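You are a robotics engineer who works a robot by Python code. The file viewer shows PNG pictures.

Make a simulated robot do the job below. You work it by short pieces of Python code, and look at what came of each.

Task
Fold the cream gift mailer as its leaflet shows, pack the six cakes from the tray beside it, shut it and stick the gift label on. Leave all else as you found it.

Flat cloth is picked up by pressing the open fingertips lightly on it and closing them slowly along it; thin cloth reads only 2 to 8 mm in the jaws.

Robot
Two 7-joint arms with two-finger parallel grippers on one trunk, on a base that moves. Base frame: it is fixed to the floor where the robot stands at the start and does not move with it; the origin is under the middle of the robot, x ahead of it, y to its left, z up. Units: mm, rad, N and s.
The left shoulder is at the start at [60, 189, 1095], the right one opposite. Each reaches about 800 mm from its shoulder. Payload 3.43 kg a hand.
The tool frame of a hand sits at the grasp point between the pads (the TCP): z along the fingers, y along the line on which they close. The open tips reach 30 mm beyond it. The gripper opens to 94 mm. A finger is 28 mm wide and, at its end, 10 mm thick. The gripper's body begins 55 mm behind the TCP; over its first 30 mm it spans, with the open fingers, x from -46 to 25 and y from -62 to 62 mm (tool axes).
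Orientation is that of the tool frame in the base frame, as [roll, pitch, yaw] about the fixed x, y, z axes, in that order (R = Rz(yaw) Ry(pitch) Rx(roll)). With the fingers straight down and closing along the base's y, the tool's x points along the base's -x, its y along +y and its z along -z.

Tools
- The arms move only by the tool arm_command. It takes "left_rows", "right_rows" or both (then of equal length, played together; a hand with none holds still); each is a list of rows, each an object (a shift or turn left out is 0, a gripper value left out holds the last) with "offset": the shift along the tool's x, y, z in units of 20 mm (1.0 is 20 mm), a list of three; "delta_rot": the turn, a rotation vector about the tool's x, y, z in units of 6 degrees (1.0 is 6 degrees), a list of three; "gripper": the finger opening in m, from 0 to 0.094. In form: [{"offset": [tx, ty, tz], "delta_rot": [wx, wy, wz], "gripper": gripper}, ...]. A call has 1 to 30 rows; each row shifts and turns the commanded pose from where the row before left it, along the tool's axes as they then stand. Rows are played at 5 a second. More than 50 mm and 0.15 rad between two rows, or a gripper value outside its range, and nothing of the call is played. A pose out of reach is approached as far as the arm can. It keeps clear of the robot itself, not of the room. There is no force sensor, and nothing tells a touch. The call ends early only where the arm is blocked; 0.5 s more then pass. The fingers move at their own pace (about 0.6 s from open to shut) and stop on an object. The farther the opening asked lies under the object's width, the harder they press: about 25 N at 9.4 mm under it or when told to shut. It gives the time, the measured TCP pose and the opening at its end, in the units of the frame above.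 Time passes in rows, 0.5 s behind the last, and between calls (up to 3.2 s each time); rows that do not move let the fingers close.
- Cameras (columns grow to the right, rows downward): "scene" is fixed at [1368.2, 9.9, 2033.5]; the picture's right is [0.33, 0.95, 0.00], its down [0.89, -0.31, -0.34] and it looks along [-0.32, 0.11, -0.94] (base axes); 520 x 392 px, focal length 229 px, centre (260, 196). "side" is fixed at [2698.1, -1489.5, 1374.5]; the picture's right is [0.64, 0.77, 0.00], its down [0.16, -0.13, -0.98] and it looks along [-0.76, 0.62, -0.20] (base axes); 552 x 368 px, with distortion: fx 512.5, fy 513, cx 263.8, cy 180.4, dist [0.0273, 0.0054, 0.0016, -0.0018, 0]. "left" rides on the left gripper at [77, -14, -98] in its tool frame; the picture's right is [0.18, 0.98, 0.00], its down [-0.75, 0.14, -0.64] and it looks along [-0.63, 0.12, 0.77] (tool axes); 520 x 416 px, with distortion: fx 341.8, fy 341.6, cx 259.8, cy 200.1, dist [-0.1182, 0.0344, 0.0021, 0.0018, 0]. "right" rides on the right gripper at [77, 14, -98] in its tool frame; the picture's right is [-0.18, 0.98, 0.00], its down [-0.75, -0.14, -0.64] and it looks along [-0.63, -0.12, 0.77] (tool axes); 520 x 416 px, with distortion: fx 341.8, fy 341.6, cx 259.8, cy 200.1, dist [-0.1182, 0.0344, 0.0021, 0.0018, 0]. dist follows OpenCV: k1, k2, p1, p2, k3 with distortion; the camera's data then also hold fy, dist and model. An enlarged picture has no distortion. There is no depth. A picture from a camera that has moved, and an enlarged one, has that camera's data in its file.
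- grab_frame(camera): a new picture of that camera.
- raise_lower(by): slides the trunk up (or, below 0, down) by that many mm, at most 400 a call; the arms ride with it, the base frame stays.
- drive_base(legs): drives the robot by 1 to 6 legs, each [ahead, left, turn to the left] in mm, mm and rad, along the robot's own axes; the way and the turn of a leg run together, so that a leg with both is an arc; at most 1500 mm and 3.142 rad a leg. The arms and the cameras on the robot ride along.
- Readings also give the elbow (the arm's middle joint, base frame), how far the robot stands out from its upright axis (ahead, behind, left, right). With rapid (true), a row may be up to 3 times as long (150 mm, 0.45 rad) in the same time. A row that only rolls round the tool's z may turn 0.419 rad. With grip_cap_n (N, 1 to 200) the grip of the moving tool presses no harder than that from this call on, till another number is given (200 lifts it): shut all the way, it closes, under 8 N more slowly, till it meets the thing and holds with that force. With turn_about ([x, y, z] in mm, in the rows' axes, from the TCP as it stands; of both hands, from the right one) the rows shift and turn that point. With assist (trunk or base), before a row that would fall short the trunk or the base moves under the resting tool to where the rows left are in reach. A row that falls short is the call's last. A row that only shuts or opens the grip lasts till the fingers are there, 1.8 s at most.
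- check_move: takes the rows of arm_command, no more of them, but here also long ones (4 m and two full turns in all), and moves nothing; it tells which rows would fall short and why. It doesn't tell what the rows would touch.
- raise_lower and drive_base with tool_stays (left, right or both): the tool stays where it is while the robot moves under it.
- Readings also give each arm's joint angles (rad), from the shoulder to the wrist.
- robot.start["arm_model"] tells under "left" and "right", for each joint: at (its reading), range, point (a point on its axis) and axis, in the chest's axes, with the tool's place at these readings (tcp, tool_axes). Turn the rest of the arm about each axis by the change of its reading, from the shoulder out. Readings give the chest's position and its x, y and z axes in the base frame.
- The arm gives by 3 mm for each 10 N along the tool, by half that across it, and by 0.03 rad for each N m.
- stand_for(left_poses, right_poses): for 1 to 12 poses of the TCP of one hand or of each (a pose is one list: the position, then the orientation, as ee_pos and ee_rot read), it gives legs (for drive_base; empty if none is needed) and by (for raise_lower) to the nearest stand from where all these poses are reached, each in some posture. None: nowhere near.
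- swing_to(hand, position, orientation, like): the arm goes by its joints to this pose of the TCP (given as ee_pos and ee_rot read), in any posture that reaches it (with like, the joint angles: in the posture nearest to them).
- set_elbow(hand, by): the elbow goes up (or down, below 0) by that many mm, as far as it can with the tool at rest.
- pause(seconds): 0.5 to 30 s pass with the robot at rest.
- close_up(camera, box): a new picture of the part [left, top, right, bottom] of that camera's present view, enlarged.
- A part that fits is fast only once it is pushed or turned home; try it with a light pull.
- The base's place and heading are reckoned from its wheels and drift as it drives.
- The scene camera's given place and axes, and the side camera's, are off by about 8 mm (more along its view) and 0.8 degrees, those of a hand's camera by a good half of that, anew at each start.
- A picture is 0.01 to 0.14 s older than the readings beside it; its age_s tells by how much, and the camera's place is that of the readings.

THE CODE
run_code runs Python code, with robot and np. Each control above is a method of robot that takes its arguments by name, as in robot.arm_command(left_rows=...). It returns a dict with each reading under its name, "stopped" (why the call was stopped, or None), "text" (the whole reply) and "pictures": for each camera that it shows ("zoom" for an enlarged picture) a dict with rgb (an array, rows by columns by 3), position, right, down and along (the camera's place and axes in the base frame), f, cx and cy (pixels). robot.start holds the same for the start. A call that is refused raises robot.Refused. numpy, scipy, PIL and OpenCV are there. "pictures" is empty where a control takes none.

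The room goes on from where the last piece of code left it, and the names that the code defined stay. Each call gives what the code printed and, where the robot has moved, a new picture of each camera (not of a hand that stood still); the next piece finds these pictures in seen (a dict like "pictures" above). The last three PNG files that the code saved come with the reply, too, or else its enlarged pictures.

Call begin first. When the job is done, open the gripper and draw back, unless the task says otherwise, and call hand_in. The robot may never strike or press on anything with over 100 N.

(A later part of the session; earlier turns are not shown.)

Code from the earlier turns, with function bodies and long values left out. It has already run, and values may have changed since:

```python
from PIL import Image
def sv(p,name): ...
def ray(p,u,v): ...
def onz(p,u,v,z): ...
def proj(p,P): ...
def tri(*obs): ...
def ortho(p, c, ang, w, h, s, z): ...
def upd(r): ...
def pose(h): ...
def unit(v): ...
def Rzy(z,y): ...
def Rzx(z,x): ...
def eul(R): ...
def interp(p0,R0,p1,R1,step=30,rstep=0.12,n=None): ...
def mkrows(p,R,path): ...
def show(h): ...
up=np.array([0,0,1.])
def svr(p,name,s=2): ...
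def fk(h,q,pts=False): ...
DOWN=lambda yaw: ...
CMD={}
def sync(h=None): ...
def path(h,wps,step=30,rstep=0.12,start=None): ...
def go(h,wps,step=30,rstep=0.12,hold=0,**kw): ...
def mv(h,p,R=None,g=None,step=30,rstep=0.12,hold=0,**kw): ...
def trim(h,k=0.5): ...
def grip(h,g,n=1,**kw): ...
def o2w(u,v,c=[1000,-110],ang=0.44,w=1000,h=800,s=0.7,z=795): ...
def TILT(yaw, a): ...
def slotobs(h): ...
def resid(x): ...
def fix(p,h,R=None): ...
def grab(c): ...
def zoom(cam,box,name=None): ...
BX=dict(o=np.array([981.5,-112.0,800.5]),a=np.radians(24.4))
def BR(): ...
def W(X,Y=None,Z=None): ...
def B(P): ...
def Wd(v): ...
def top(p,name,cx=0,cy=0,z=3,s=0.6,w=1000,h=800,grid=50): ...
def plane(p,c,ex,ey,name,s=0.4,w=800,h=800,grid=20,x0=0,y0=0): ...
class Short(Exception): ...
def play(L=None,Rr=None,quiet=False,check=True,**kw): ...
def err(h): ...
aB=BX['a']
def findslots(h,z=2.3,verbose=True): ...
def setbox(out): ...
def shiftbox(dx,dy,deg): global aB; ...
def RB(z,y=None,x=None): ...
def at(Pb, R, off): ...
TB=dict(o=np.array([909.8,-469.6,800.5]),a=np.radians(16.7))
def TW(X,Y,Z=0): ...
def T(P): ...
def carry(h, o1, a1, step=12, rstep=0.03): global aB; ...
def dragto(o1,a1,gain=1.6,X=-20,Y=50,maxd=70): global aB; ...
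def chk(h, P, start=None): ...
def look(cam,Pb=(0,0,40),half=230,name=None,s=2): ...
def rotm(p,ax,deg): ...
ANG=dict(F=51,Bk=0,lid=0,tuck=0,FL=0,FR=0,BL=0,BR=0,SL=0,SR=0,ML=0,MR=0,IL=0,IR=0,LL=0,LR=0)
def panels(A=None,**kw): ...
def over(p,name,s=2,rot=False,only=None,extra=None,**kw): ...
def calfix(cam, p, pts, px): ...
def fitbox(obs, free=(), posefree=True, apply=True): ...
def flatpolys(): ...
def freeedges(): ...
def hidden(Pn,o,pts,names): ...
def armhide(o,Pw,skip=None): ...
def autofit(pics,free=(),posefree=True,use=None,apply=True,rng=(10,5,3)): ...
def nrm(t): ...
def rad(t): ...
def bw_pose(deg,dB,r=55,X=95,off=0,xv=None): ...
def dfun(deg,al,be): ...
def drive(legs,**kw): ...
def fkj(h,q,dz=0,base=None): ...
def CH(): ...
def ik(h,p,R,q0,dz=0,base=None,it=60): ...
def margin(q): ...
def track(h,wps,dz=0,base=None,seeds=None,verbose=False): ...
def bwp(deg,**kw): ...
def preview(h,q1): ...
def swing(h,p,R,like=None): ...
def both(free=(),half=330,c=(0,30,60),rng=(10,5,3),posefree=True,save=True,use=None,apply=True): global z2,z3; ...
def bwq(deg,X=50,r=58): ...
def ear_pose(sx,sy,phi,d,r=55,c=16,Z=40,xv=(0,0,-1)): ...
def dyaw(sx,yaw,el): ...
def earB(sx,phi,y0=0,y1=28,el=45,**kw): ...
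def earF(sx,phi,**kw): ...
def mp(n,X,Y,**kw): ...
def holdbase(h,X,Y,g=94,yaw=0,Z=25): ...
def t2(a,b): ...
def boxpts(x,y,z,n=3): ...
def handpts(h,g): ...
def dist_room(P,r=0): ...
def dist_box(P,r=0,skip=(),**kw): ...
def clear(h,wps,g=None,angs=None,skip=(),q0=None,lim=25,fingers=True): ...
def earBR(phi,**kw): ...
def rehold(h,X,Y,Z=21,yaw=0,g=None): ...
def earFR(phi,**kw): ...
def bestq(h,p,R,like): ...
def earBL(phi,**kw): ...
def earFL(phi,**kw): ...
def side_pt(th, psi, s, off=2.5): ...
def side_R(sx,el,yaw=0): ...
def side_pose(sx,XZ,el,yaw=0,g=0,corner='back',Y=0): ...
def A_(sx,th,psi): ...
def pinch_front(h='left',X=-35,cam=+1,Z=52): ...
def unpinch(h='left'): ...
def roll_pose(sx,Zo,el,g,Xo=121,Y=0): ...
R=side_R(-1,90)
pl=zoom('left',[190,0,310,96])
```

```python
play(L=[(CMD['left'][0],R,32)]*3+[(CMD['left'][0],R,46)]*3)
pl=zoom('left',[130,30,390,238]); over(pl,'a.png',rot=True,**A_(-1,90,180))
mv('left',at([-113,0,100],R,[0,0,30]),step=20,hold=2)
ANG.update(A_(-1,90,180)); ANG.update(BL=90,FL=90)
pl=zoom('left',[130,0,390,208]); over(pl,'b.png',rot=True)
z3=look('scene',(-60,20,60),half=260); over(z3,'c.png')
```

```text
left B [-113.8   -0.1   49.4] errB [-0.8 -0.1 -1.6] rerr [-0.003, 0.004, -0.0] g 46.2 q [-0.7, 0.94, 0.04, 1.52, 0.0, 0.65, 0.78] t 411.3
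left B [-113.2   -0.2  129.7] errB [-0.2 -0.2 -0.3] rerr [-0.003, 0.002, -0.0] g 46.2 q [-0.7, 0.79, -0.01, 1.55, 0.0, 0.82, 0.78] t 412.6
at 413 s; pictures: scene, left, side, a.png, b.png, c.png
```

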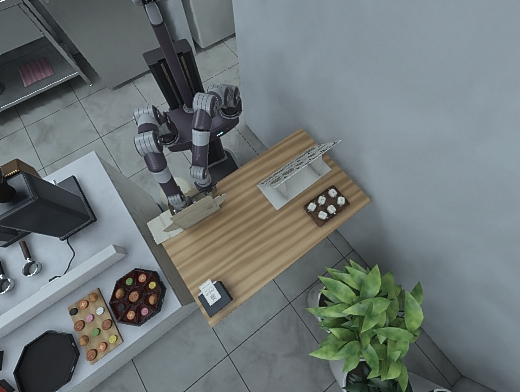

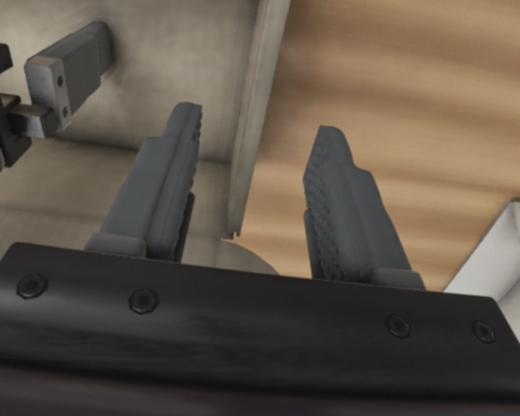

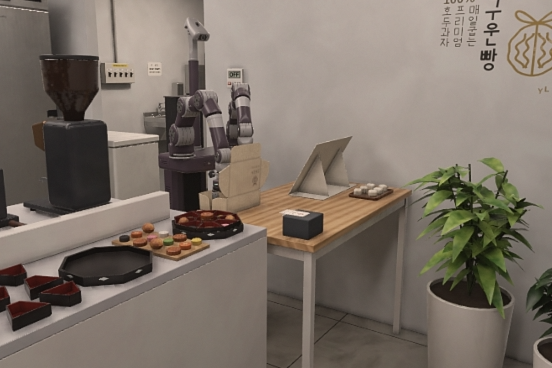

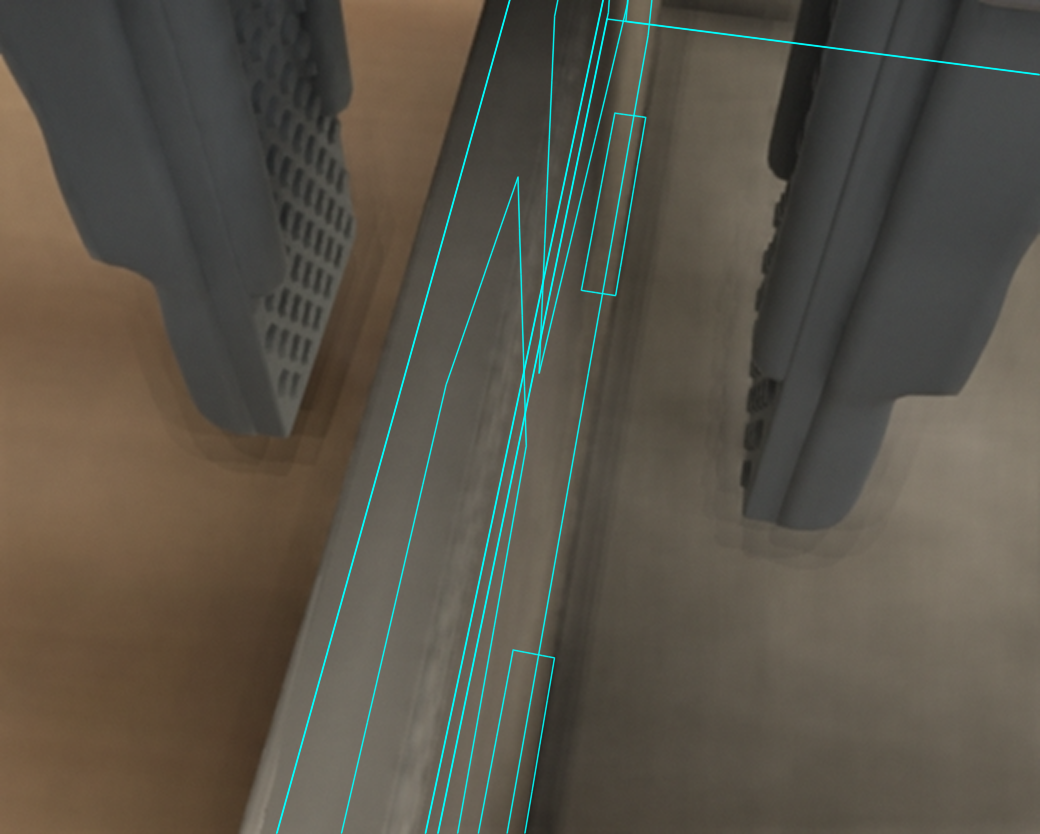

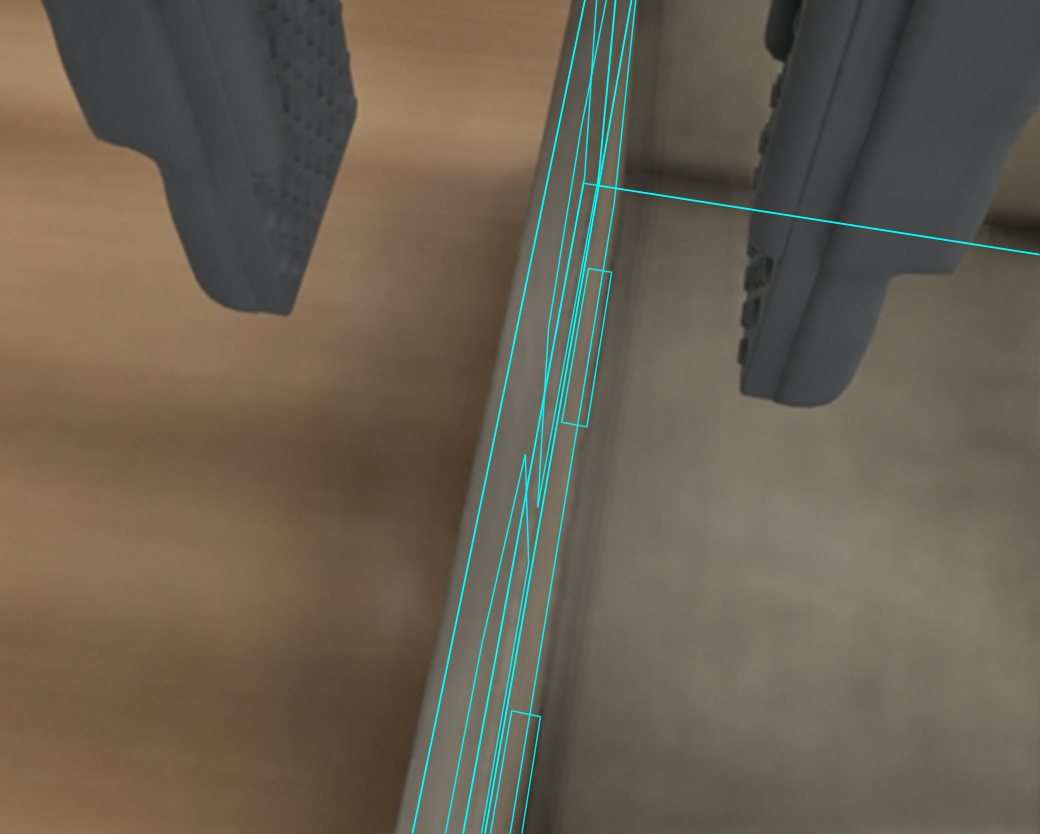

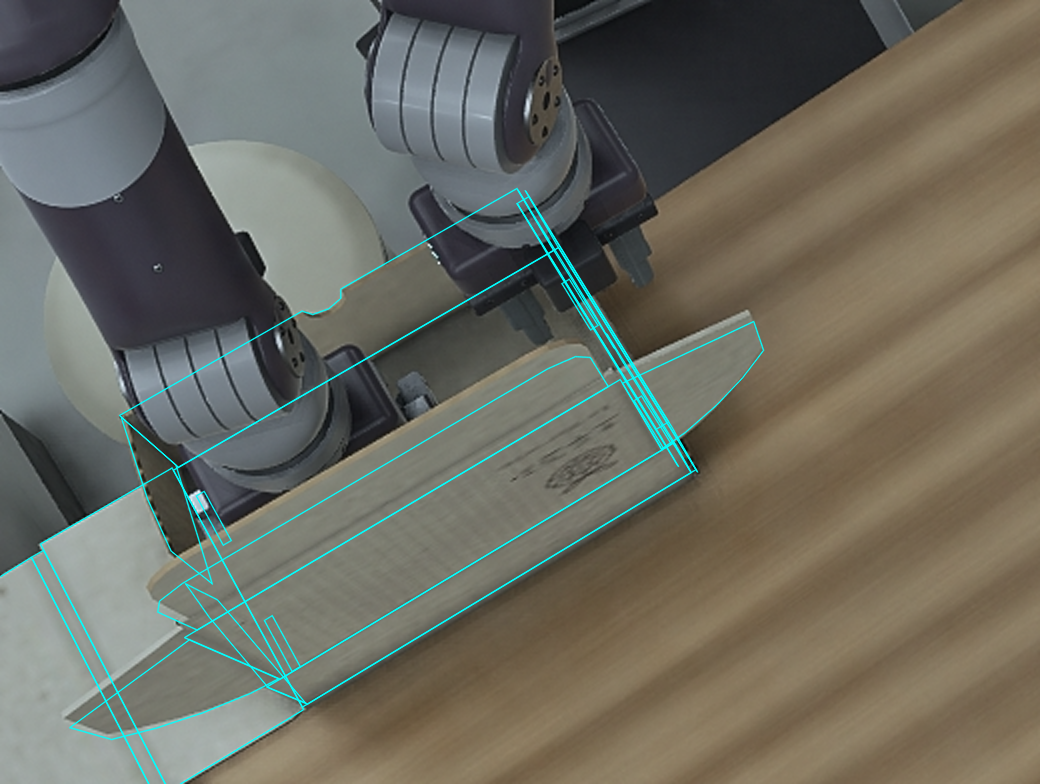

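```python
ANG.update(Bk=87,lid=0,F=87)
mv('left',W(-150,-60,170),DOWN(aB),quiet=True)
p,R=CMD['right']; mv('right',p+[0,0,25],step=10,quiet=True); mv('right',W(45,-15,150),quiet=True)
mv('right',TW(-90,-130,200),DOWN(TB['a']),quiet=True)
both(['Bk','F'],save=False)
cur=dict(BX)
stg=[(6,2,45,10),(14,4,45,10),(30,10,45,10),(45,14,48,10),(60,17,52,8),(76,22,58,5),(90,30,65,0),(90,42,68,0)]
for xt,yt,dg in[(-335,80,-35),(-335,85,-45),(-320,80,-40)]:
    BX.update(o=TW(xt,yt),a=TB['a']+np.radians(dg)); print(xt,yt,dg,'tip',T(W(245,0,0)),T(W(245,14,0)))
    wr=[side_pose(1,(305,60),45,10),side_pose(1,(300,-35),45,10),side_pose(1,(248,-35),45,10)]+[side_pose(1,side_pt(th,ps,50),el,yw) for th,ps,el,yw in stg]+[roll_pose(1,60,77,58),roll_pose(1,20,90,20)]
    track('right',wr,verbose=True)
    clear('right',wr[:3],lim=30)
    print(chk('right',path('right',wr,step=60,rstep=0.3)))
BX.update(cur)
```

```text
autofit [ 0.2  2.3 -0.4] {'Bk': 86.0, 'F': 84.8} n [184, 233] med 0.71
box moved 0.2 2.3 -0.36 -> [ 895.8 -205.8  800.5] 12.932186991643846
-335 80 -35 tip [-134.3  -60.5    0. ] [-126.3  -49.1    0. ]
 err 44.7 margin 0.0 [1.22, 0.78, 0.26, 1.75, -2.37, -1.02, 1.8] [0.18, 0.82, -0.18, 2.3, -2.86, -0.2, 3.0]
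right clear: {('finger', 'IR'): (8, 2), ('body', 'counter'): (10, 1), ('arm', 'counter'): (13, 1)}
right hand would fall short: row 4 (row 4: joint 6 at its end (1 is at the shoulder); short by 8.0 mm and 0.07 rad; another posture of the arm reaches the last pose; with assist the robot looks for a place from which the rows are in reach)
-335 85 -45 tip [-161.8  -88.2    0. ] [-151.9  -78.3    0. ]
 err 0.0 margin 0.09 [1.35, 0.71, 0.24, 2.04, 0.92, 0.87, -1.52] [0.15, 0.54, 0.3, 2.08, -0.01, 0.22, 0.5]
 err 80.4 margin 0.0 [1.35, 0.63, 0.37, 1.96, -2.24, -0.88, 1.64] [0.15, 0.81, -0.2, 2.36, -2.86, -0.15, 3.0]
right clear: {('finger', 'IR'): (8, 2)}
every row is in reach
-320 80 -40 tip [-132.3  -77.5    0. ] [-123.3  -66.8    0. ]
 err 0.5 margin 0.0 [1.3, 0.84, 0.09, 1.93, 0.81, 0.96, -1.4] [0.21, 0.55, 0.31, 2.04, -0.0, 0.24, 0.35]
 err 53.7 margin 0.0 [1.3, 0.74, 0.28, 1.81, -2.34, -0.98, 1.76] [0.21, 0.82, -0.19, 2.32, -2.86, -0.18, 3.0]
right clear: {('finger', 'IR'): (8, 2), ('body', 'counter'): (17, 1), ('arm', 'counter'): (18, 1)}
every row is in reach
at 419 s; pictures: scene, right, left, side, 782_zoom.png, 783_zoom.png
```

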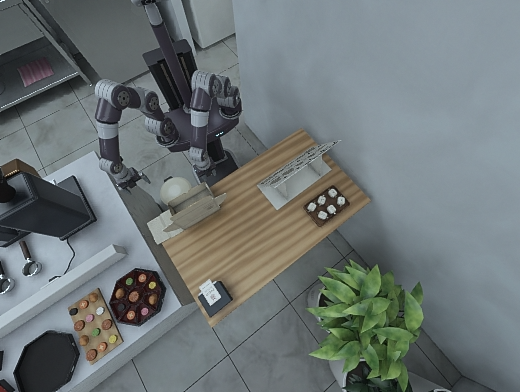

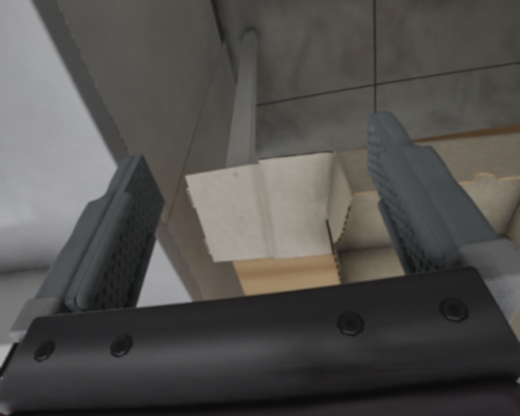

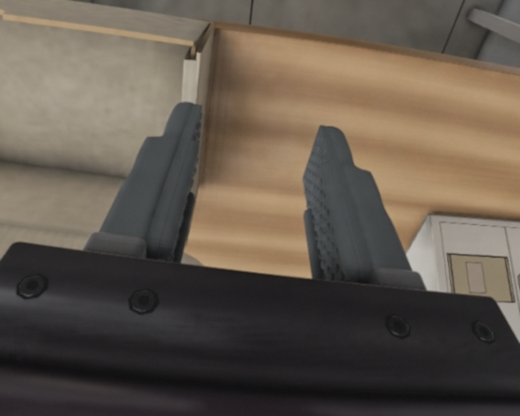

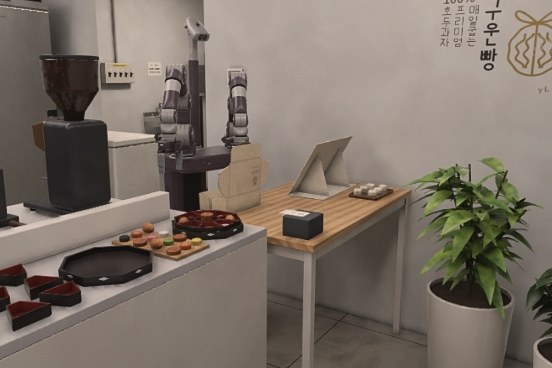

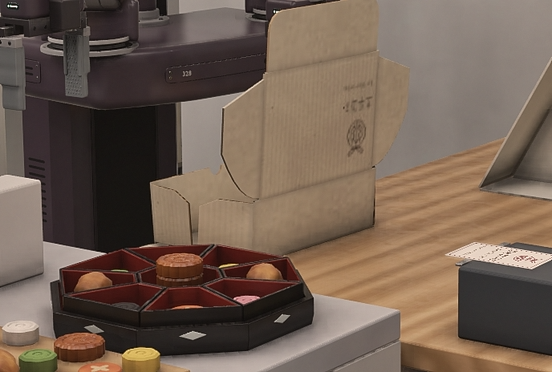

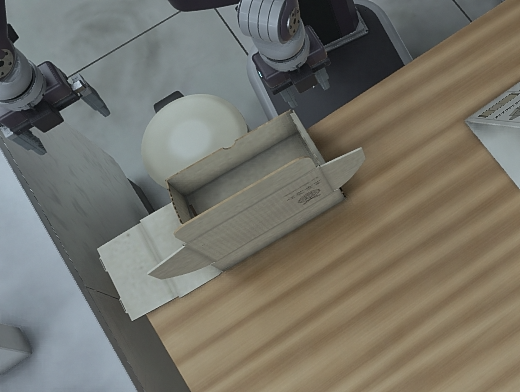

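```python
pinch_front('left')
carry('left',TW(-300,75),TB['a']-np.radians(15),step=10,rstep=0.05)
carry('left',TW(-340,85),TB['a']-np.radians(48),step=10,rstep=0.05)
unpinch('left')
both(['Bk','F'],save=False)
holdbase('left',-40,-5,Z=20)
wr=[side_pose(1,(310,70),45,10),side_pose(1,(303,-38),45,10),side_pose(1,(248,-38),45,10)]
clear('right',wr,lim=30)
print(chk('right',path('right',wr+[side_pose(1,side_pt(th,ps,50),el,yw) for th,ps,el,yw in stg]+[roll_pose(1,60,77,58),roll_pose(1,20,90,20)],step=60,rstep=0.3)))
both(['Bk','F'],save=False); over(z3,'b.png')
```

```text
left B [-34.2 -79.9  53.2] errB [0.8 0.1 1.2] rerr [-0.004, 0.002, 0.002] g 7.0 q [-0.94, 0.94, 0.08, 1.43, 0.0, 0.7, 2.58] t 424.4
left B [-34.5 -79.7  51.8] errB [ 0.5  0.3 -0.2] rerr [0.002, -0.004, 0.0] g 7.0 q [-0.83, 0.82, 0.15, 1.6, 0.0, 0.57, 2.28] t 425.9
left B [-33.3 -81.1  52.8] errB [ 1.7 -1.1  0.8] rerr [0.0, -0.003, 0.005] g 7.0 q [-0.64, 0.76, 0.19, 1.68, 0.01, 0.52, 1.51] t 428.7
autofit [ 1.3 -4.8  0. ] {'Bk': 86.3, 'F': 89.7} n [184, 230] med 0.79
box moved 1.3 -4.8 0.01 -> [ 888.7 -118.1  800.5] -31.29352249034726
left B [-39.5  -3.4  32.8] errB [ 0.5  1.6 12.8] rerr [0.004, 0.002, 0.004] g 93.8 q [-0.64, 1.0, 0.13, 1.29, 0.0, 0.72, -0.05] t 436.5
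right clear: {('finger', 'IR'): (10, 2)}
every row is in reach
autofit [-0.2  0.   0. ] {'Bk': 86.3, 'F': 90.6} n [173, 211] med 0.75
box moved -0.2 0.0 0.01 -> [ 888.8 -117.9  800.5] -31.279813742028196
at 437 s; pictures: scene, right, left, side, b.png
```

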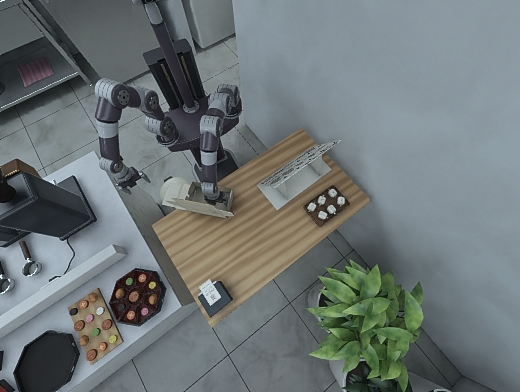

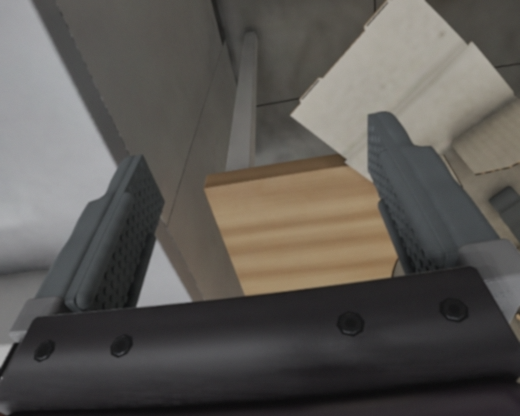

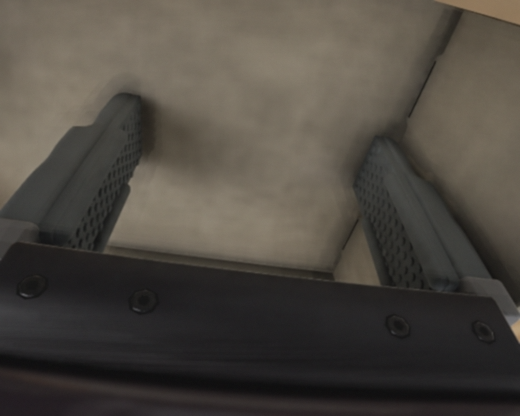

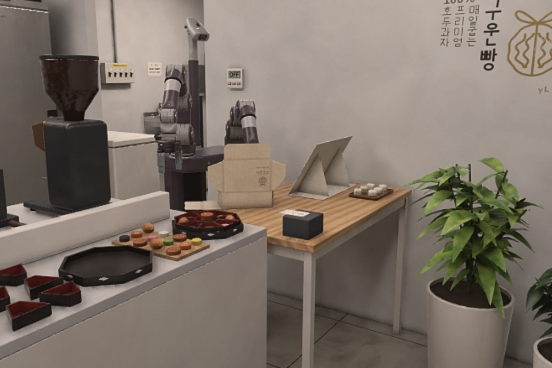

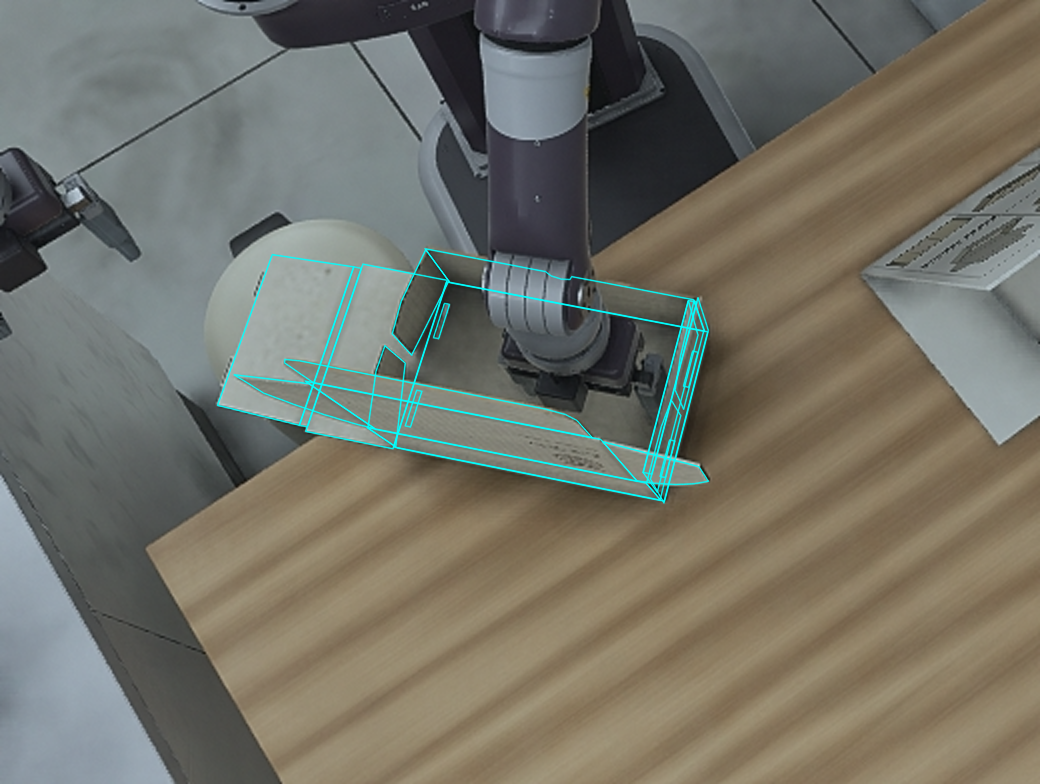

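```python
Rv=RB(dyaw(1,10,70),x=(0.3,-1,0))
mv('right',at([215,-30,120],Rv,[0,0,30]),Rv,g=94,hold=2); trim('right')
pr=grab('right'); autofit([(pr,'right')],['BR','FR'],use=['BR','FR','SR','IR'],apply=False); over(pr,'a.png',rot=True)
zl=zoom('left',[300,20,500,290]); svr(zl,'b.png')
```

```text
right B [225.9 -30.7 147.1] errB [ 0.8  1.1 -1.1] rerr [0.002, -0.001, -0.002] g 94.1 q [0.78, -0.16, 0.7, 2.24, 0.84, 0.47, -1.12] t 439.1
autofit [-0.2 -1.3  0.8] {'BR': 78.4, 'FR': 79.7} n [80] med 0.4
at 439 s; pictures: scene, right, side, a.png, b.png
```

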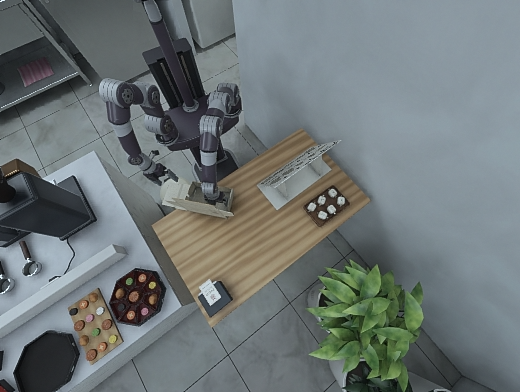

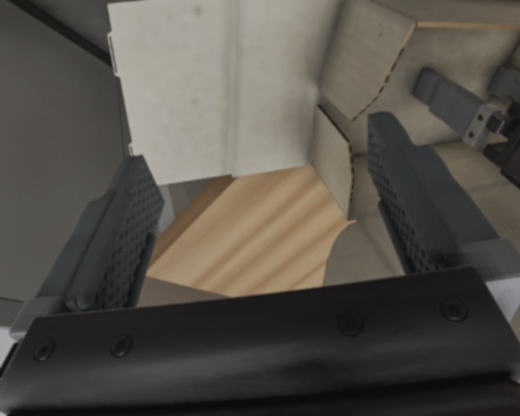

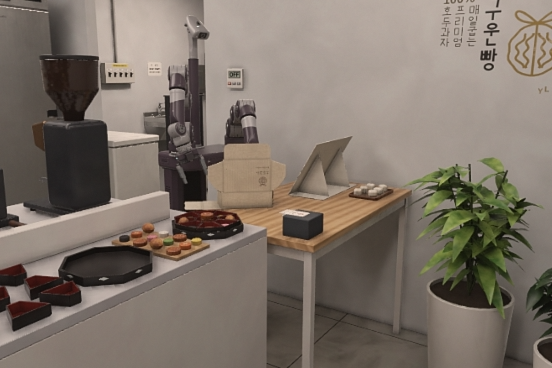

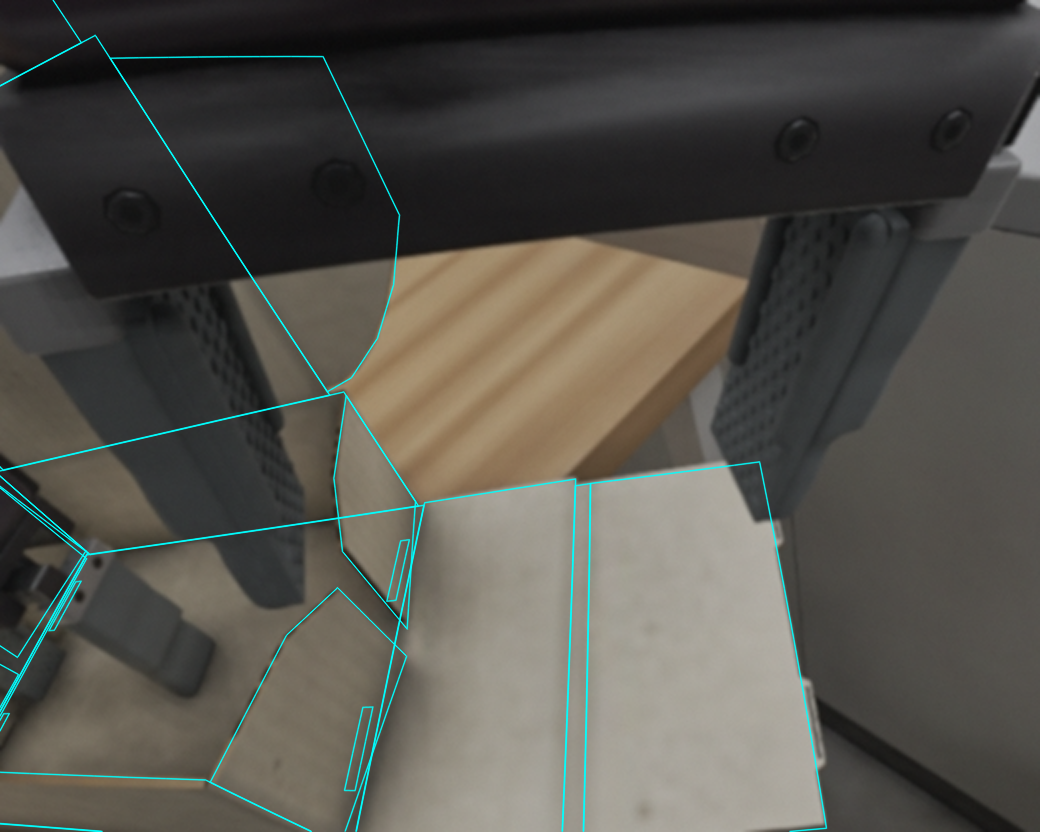

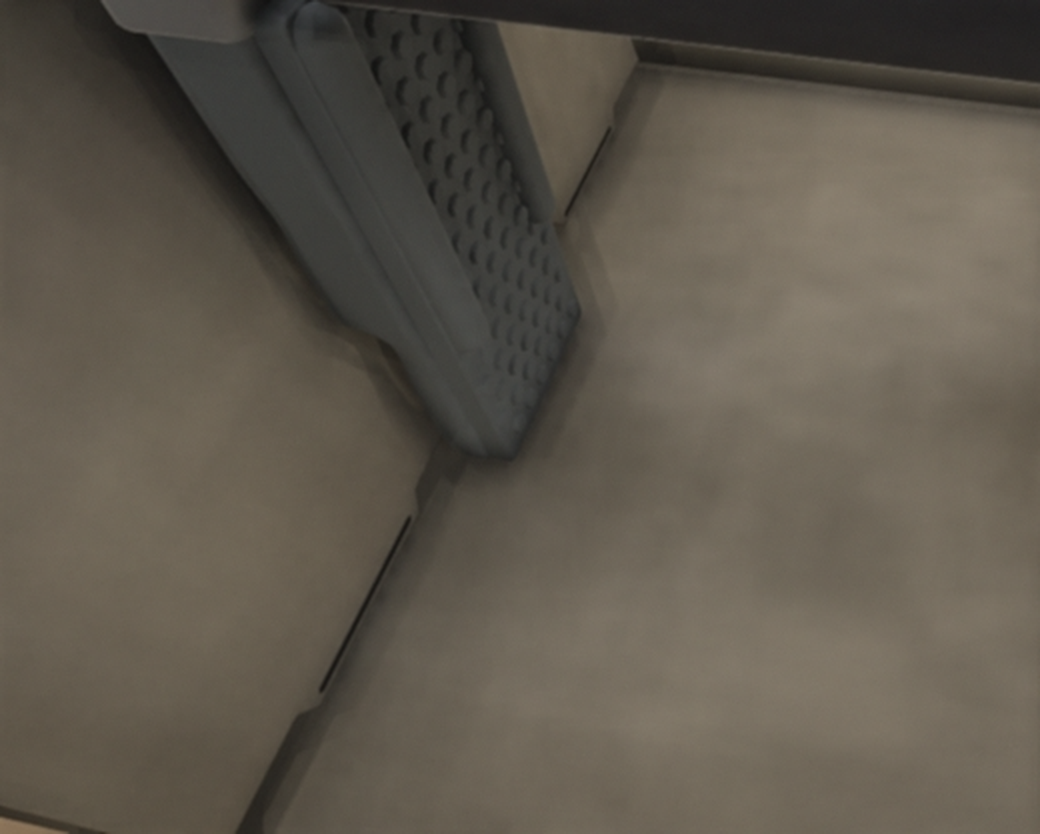

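```python
zl=zoom('left',[385,35,470,120]); 
def enh(p,name,rot=True,s=2):
    im=np.asarray(p['rgb']).astype(float); lo,hi=np.percentile(im,[0.3,99.7]); im=np.clip((im-lo)/(hi-lo),0,1)*255
    im=Image.fromarray(im.astype(np.uint8)); im=im.rotate(180) if rot else im
    im.resize((int(im.width*s),int(im.height*s)),Image.LANCZOS).save(name)
enh(zl,'a.png'); over(zl,'b.png',rot=True)
plane(zl,W(-107.5,0,0),Wd([0,1,0]),up,'c.png',s=0.08,w=1000,h=500,grid=5,x0=-40,y0=5);
```

```text
at 439 s; pictures: a.png, b.png, c.png
```

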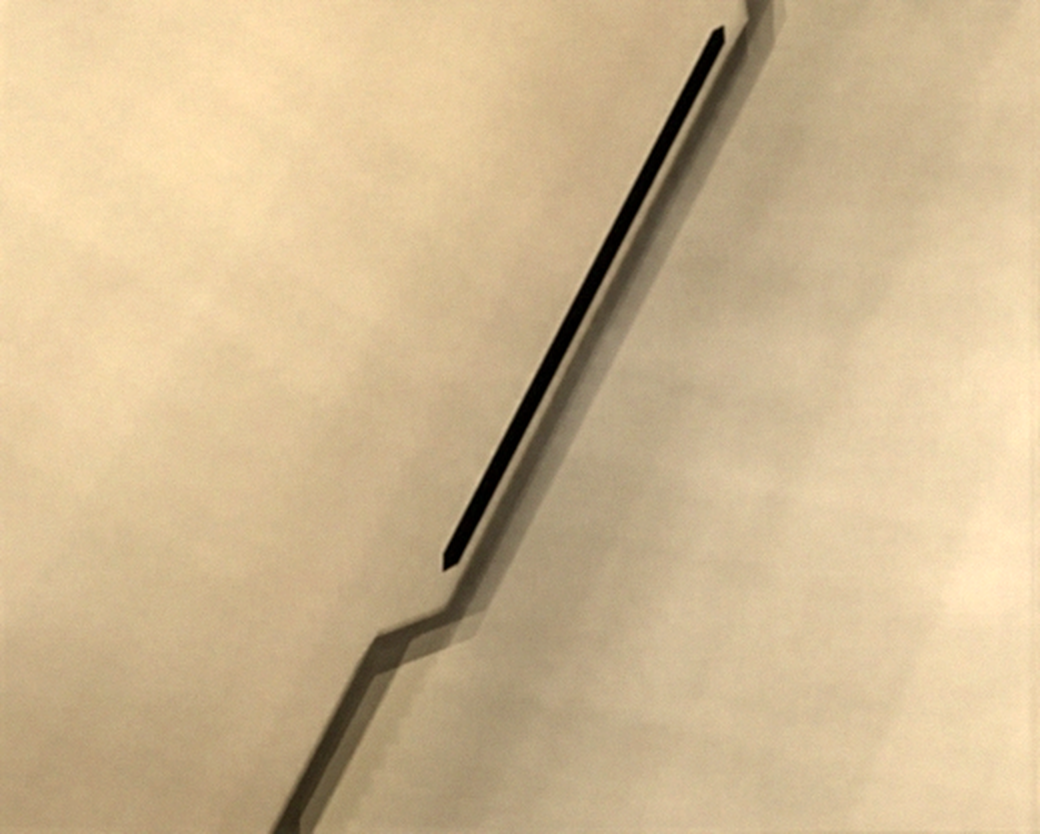

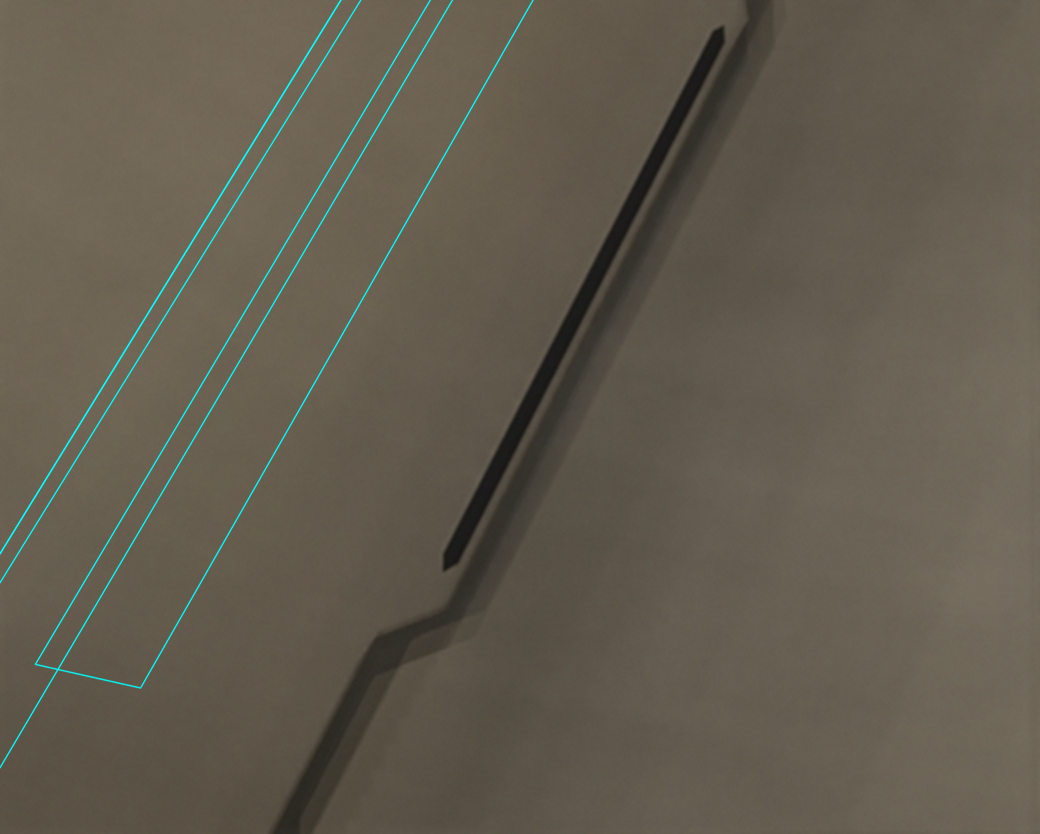

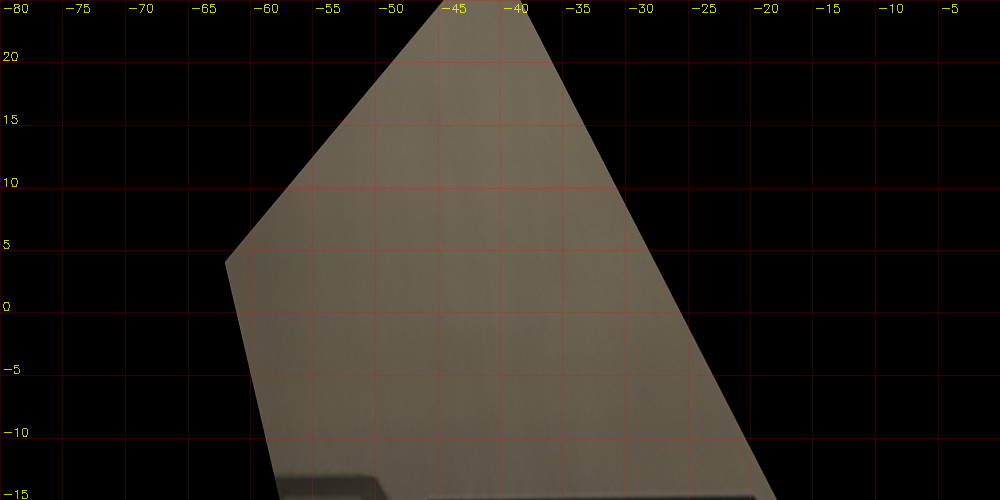

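```python
ANG.update(A_(-1,90,170))
grip('right',0,quiet=True)
go('right',wr,step=20,hold=1)
go('right',[side_pose(1,(248,-10),45,10)]+[side_pose(1,side_pt(th,ps,50),el,yw) for th,ps,el,yw in [(6,2,45,10),(14,4,45,10),(22,8,45,10),(30,10,45,10),(38,12,46,10),(45,14,48,10),(52,16,50,9),(60,17,52,8),(68,20,55,6),(76,22,58,5),(84,26,62,2),(90,30,65,0),(90,42,68,0)]],step=10,rstep=0.08,hold=2)
ANG.update(A_(1,90,42)); ANG.update(BR=89,FR=89)
both(['SR','IR','Bk','F'],c=(40,20,80),rng=(20,10,5,3),save=False); over(z3,'b.png')
pr=grab('right'); over(pr,'a.png',rot=True)
```

```text
right B [274.2  -3.3 -23.6] errB [-1.3  0.5 -0.5] rerr [0.003, -0.004, 0.003] g 0.2 q [1.24, 0.62, 1.04, 1.54, 1.25, 0.76, -1.78] t 443.7
right B [101.4  -1.9 147. ] errB [-0.1 -1.9  0.2] rerr [0.003, 0.003, -0.003] g 0.2 q [0.32, 0.14, 0.51, 2.13, 1.05, 0.42, -0.61] t 452.4
autofit [1.  2.5 0.4] {'SR': 90.2, 'IR': 18.7, 'Bk': 85.7, 'F': 84.5} n [130, 170] med 0.81
box moved 1.0 2.5 0.4 -> [ 890.5 -120.1  800.5] -30.883156721518375
at 452 s; pictures: scene, right, side, b.png, a.png
```

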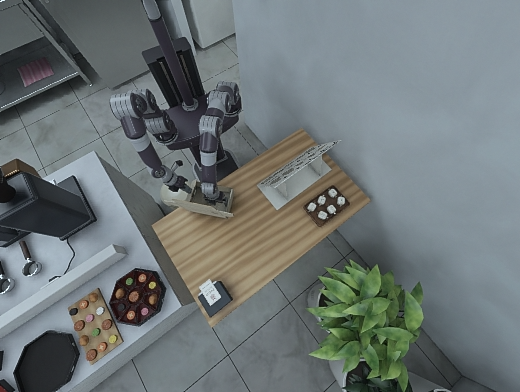

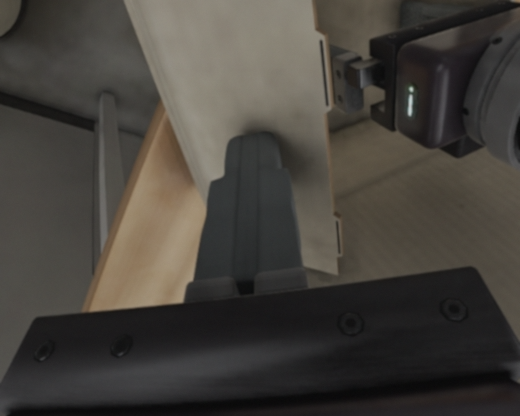

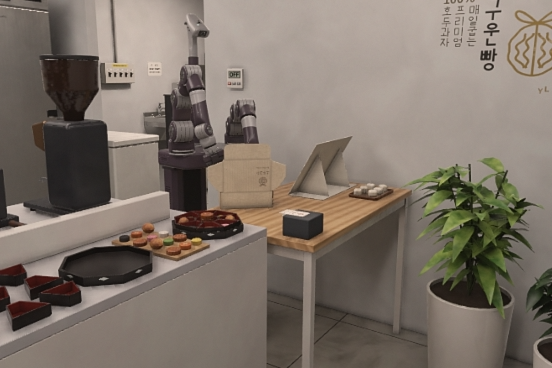

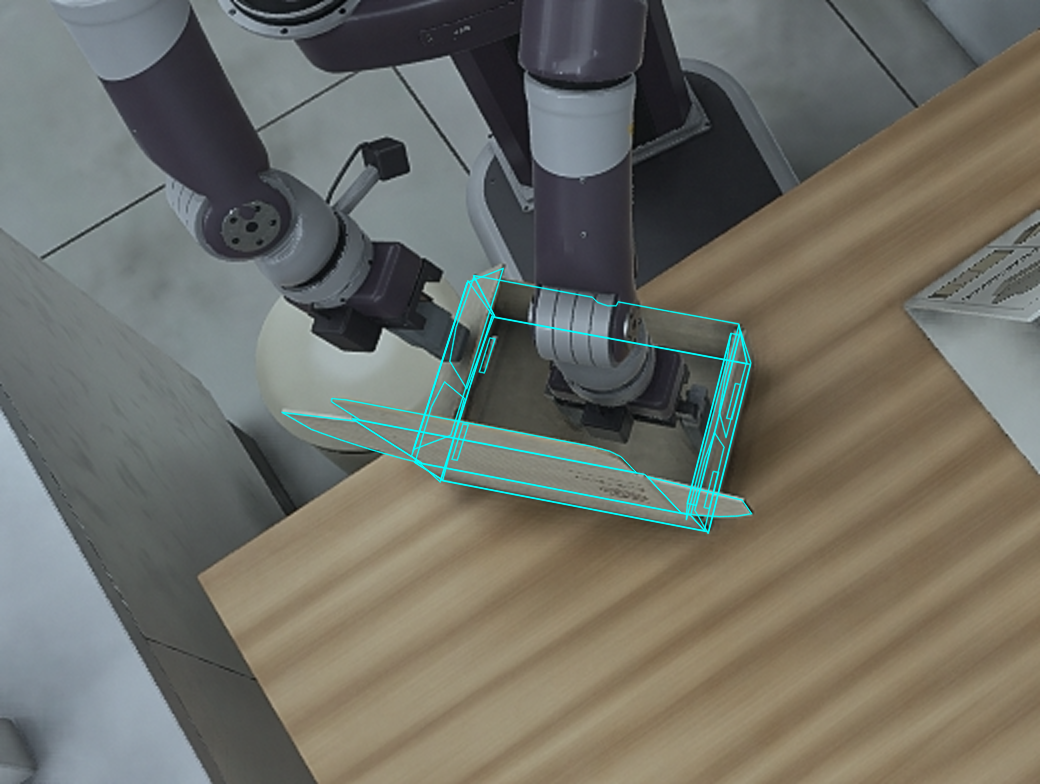

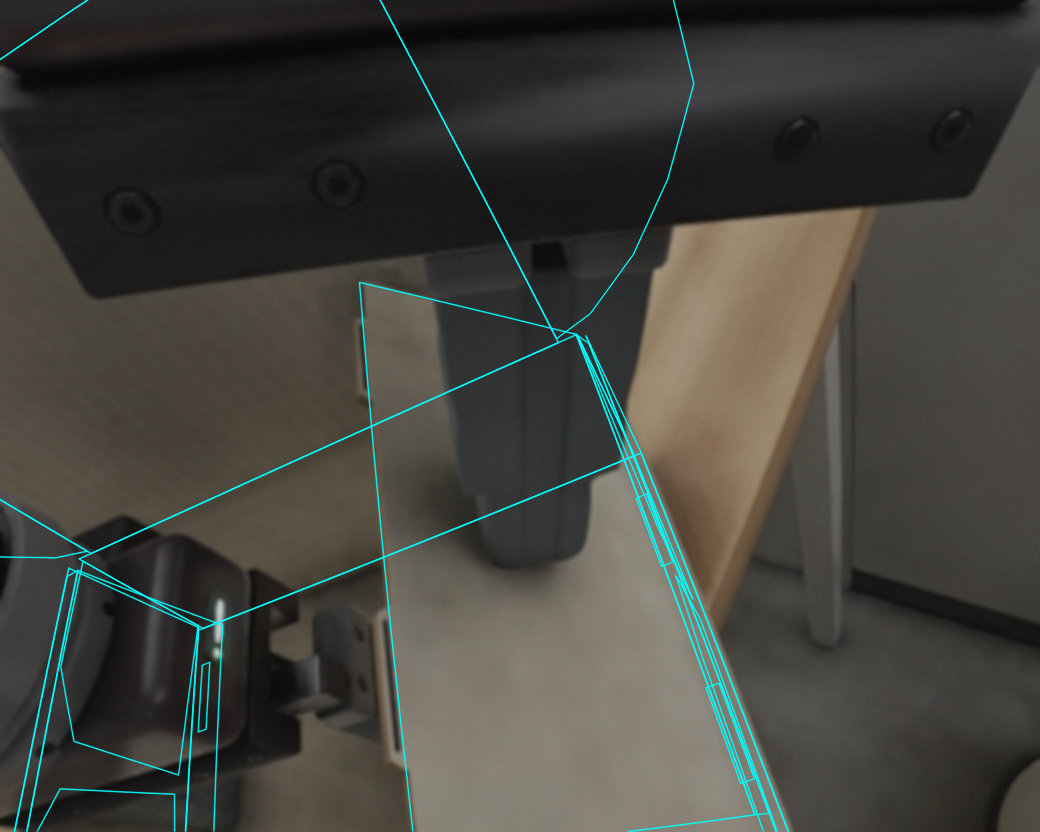

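```python
go('right',[side_pose(1,side_pt(90,42,52),72,0,g=20),side_pose(1,side_pt(90,44,53),75,0,g=40),side_pose(1,side_pt(90,48,54),75,0,g=56)],step=8,hold=2,quiet=True)
go('right',[side_pose(1,side_pt(90,ps,54),75,0,g=56) for ps in(55,65,75)]+[side_pose(1,side_pt(90,ps,44),75,0,g=56,corner='pad') for ps in(83,92)],step=6,hold=2)
ANG.update(A_(1,90,92))
pr=grab('right'); over(pr,'a.png',rot=True)
```

```text
right B [101.4  -1.1 105.5] errB [-0.4 -1.1  0.9] rerr [0.002, 0.006, 0.003] g 56.7 q [0.26, 0.26, 0.53, 2.07, 0.98, 0.29, -0.52] t 456.2
at 456 s; pictures: scene, right, side, a.png
```

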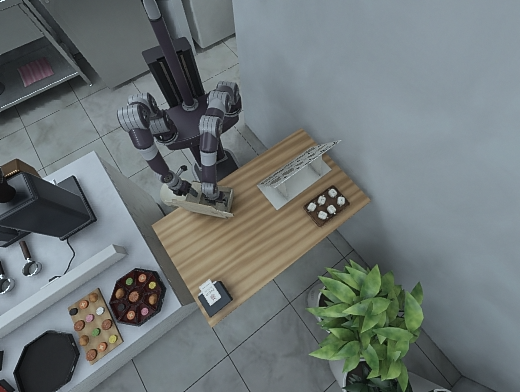

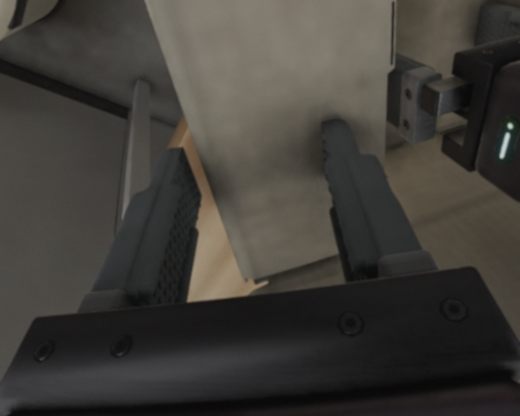

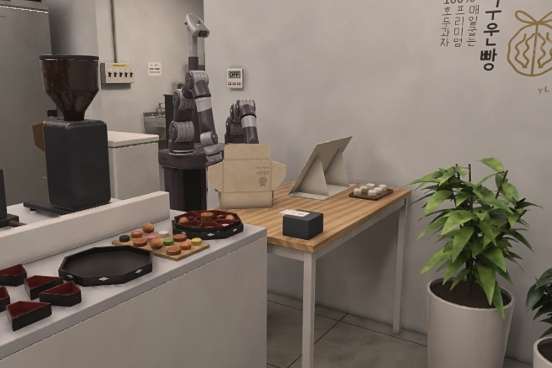

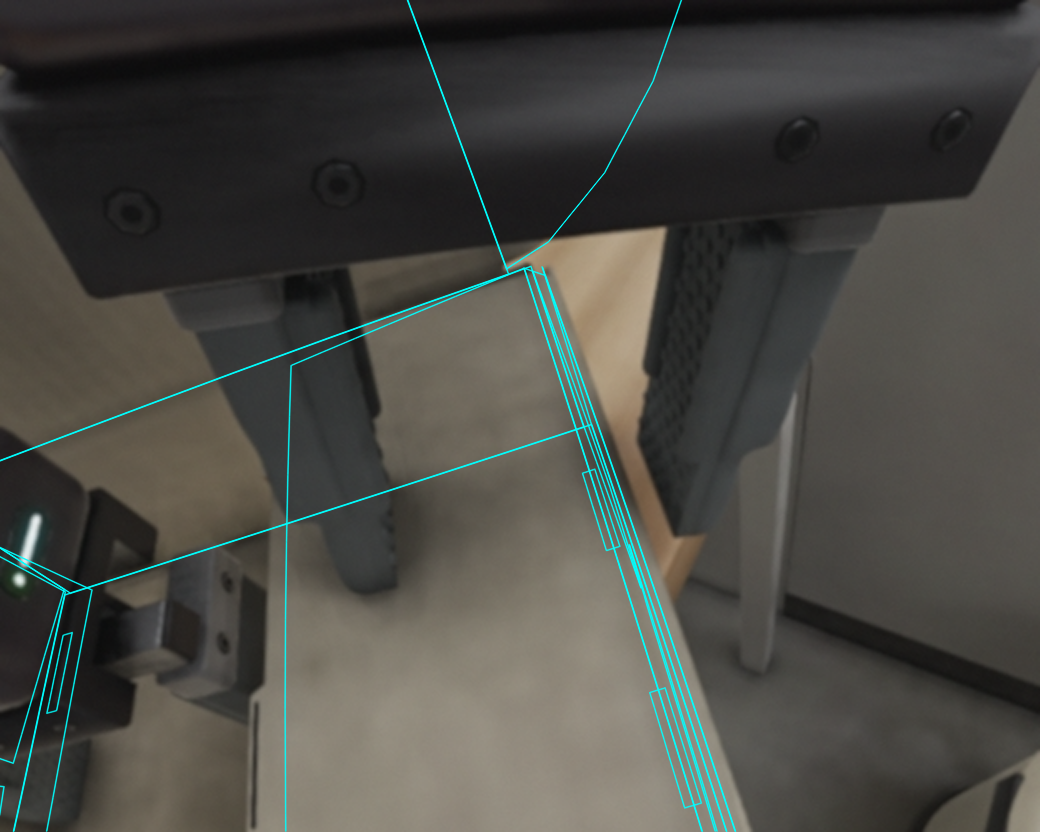

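```python
go('right',[roll_pose(1,z,el,56,120.5) for z,el in[(60,77),(52,80),(45,83),(38,86),(32,88),(28,90)]],step=6,rstep=0.06,hold=2)
for g,z in[(51,26),(46,23),(40,19),(34,15),(29,13)]:
    p,R,_=roll_pose(1,z,90,g,120.5); play(Rr=[(p,R,g)]*2,quiet=True,grip_cap_n=40)
err('right')
def seat_pose(sx,Xin,Z,el,gact,Y=0):
    R=side_R(sx,el); k=np.sign(R[:,1]@Wd([-sx,0,0.3]))
    return at([sx*Xin,Y,Z],R,[0,k*gact/2,30]),R
def seat(h,sx,seq,Y=0):
    for Xin,Z,el,gact,gc in seq:
        p,R=seat_pose(sx,Xin,Z,el,gact,Y); play(**{('L' if h=='left' else 'Rr'):[(p,R,gc)]*3})
seat('right',1,[(96,14,91,26,22),(100,15.5,93,24,18),(104,17,95,22,13),(107,18,96,20,9),(109.5,18,97,18,4)])
pr=zoom('right',[130,20,390,228]); over(pr,'a.png',rot=True,**A_(1,90,180))
pr=zoom('right',[190,0,310,96]); enh(pr,'b.png')
```

```text
right B [91.2 -0.7 58.8] errB [-1.3 -0.7  0.8] rerr [0.001, 0.005, 0.0] g 56.8 q [0.08, 0.72, 0.03, 2.22, 0.03, 0.16, 0.59] t 458.9
right B [102.6  -1.4  45.6] errB [-3.4 -1.4  2.6] rerr [0.003, 0.012, -0.001] g 30.4 q [0.11, 0.74, 0.06, 2.22, 0.08, 0.1, 0.5] t 461.8
STOPPED stopped in row 2 (left hand): the arm was blocked; the commanded pose is now the measured one
t: 462.5
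left_ee_pos: [909.5, -83.8, 833.7]
left_ee_rot: [3.139, 0.0, 2.599]
left_gripper_width: 93.8
left_joint angles: [-0.642, 1.04, 0.131, 1.272, 0.0, 0.698, -0.051]
left_elbow: [730.2, 9.3, 1224.5]
right_ee_pos: [838.8, -208.4, 845.8]
right_ee_rot: [3.124, 0.002, 2.606]
right_gripper_width: 26.2
right_joint angles: [0.112, 0.74, 0.052, 2.234, 0.113, 0.105, 0.463]
right_elbow: [771.3, -214.6, 1317.6]
right joints allow a turn about the tool's z of: [2.443, -3.665]
trunk travel left (down, up): [-686.0, 304.0]
robot x, y, heading: [440.6, -49.4, 0.154]
stands out: [514.0, 251.0, 279.0, 276.0]
chest position: [440.1, -45.4, 1112.4]
chest axes: [[0.9887, 0.1502, -0.0014], [-0.1502, 0.9887, 0.0011], [0.0015, -0.0009, 1.0]]
stopped in row 2 (left hand): the arm was blocked; the commanded pose is now the measured one
right B [102.3   1.   45.3] errB [-6.1  1.   1.1] rerr [0.002, 0.035, 0.003] g 26.2 q [0.11, 0.74, 0.05, 2.23, 0.11, 0.1, 0.46] t 462.5
Traceback (most recent call last):
  File "code92", line 12, in <module>
    seat('right',1,[(96,14,91,26,22),(100,15.5,93,24,18),(104,17,95,22,13),(107,18,96,20,9),(109.5,18,97,18,4)])
    ~~~~^^^^^^^^^^^^^^^^^^^^^^^^^^^^^^^^^^^^^^^^^^^^^^^^^^^^^^^^^^^^^^^^^^^^^^^^^^^^^^^^^^^^^^^^^^^^^^^^^^^^^^^^
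  File "code92", line 11, in seat
    p,R=seat_pose(sx,Xin,Z,el,gact,Y); play(**{('L' if h=='left' else 'Rr'):[(p,R,gc)]*3})
                                       ~~~~^^^^^^^^^^^^^^^^^^^^^^^^^^^^^^^^^^^^^^^^^^^^^^^
  File "code19", line 25, in play
    raise Short('stopped')
Short: stopped
at 462 s; pictures: scene, right, side
```

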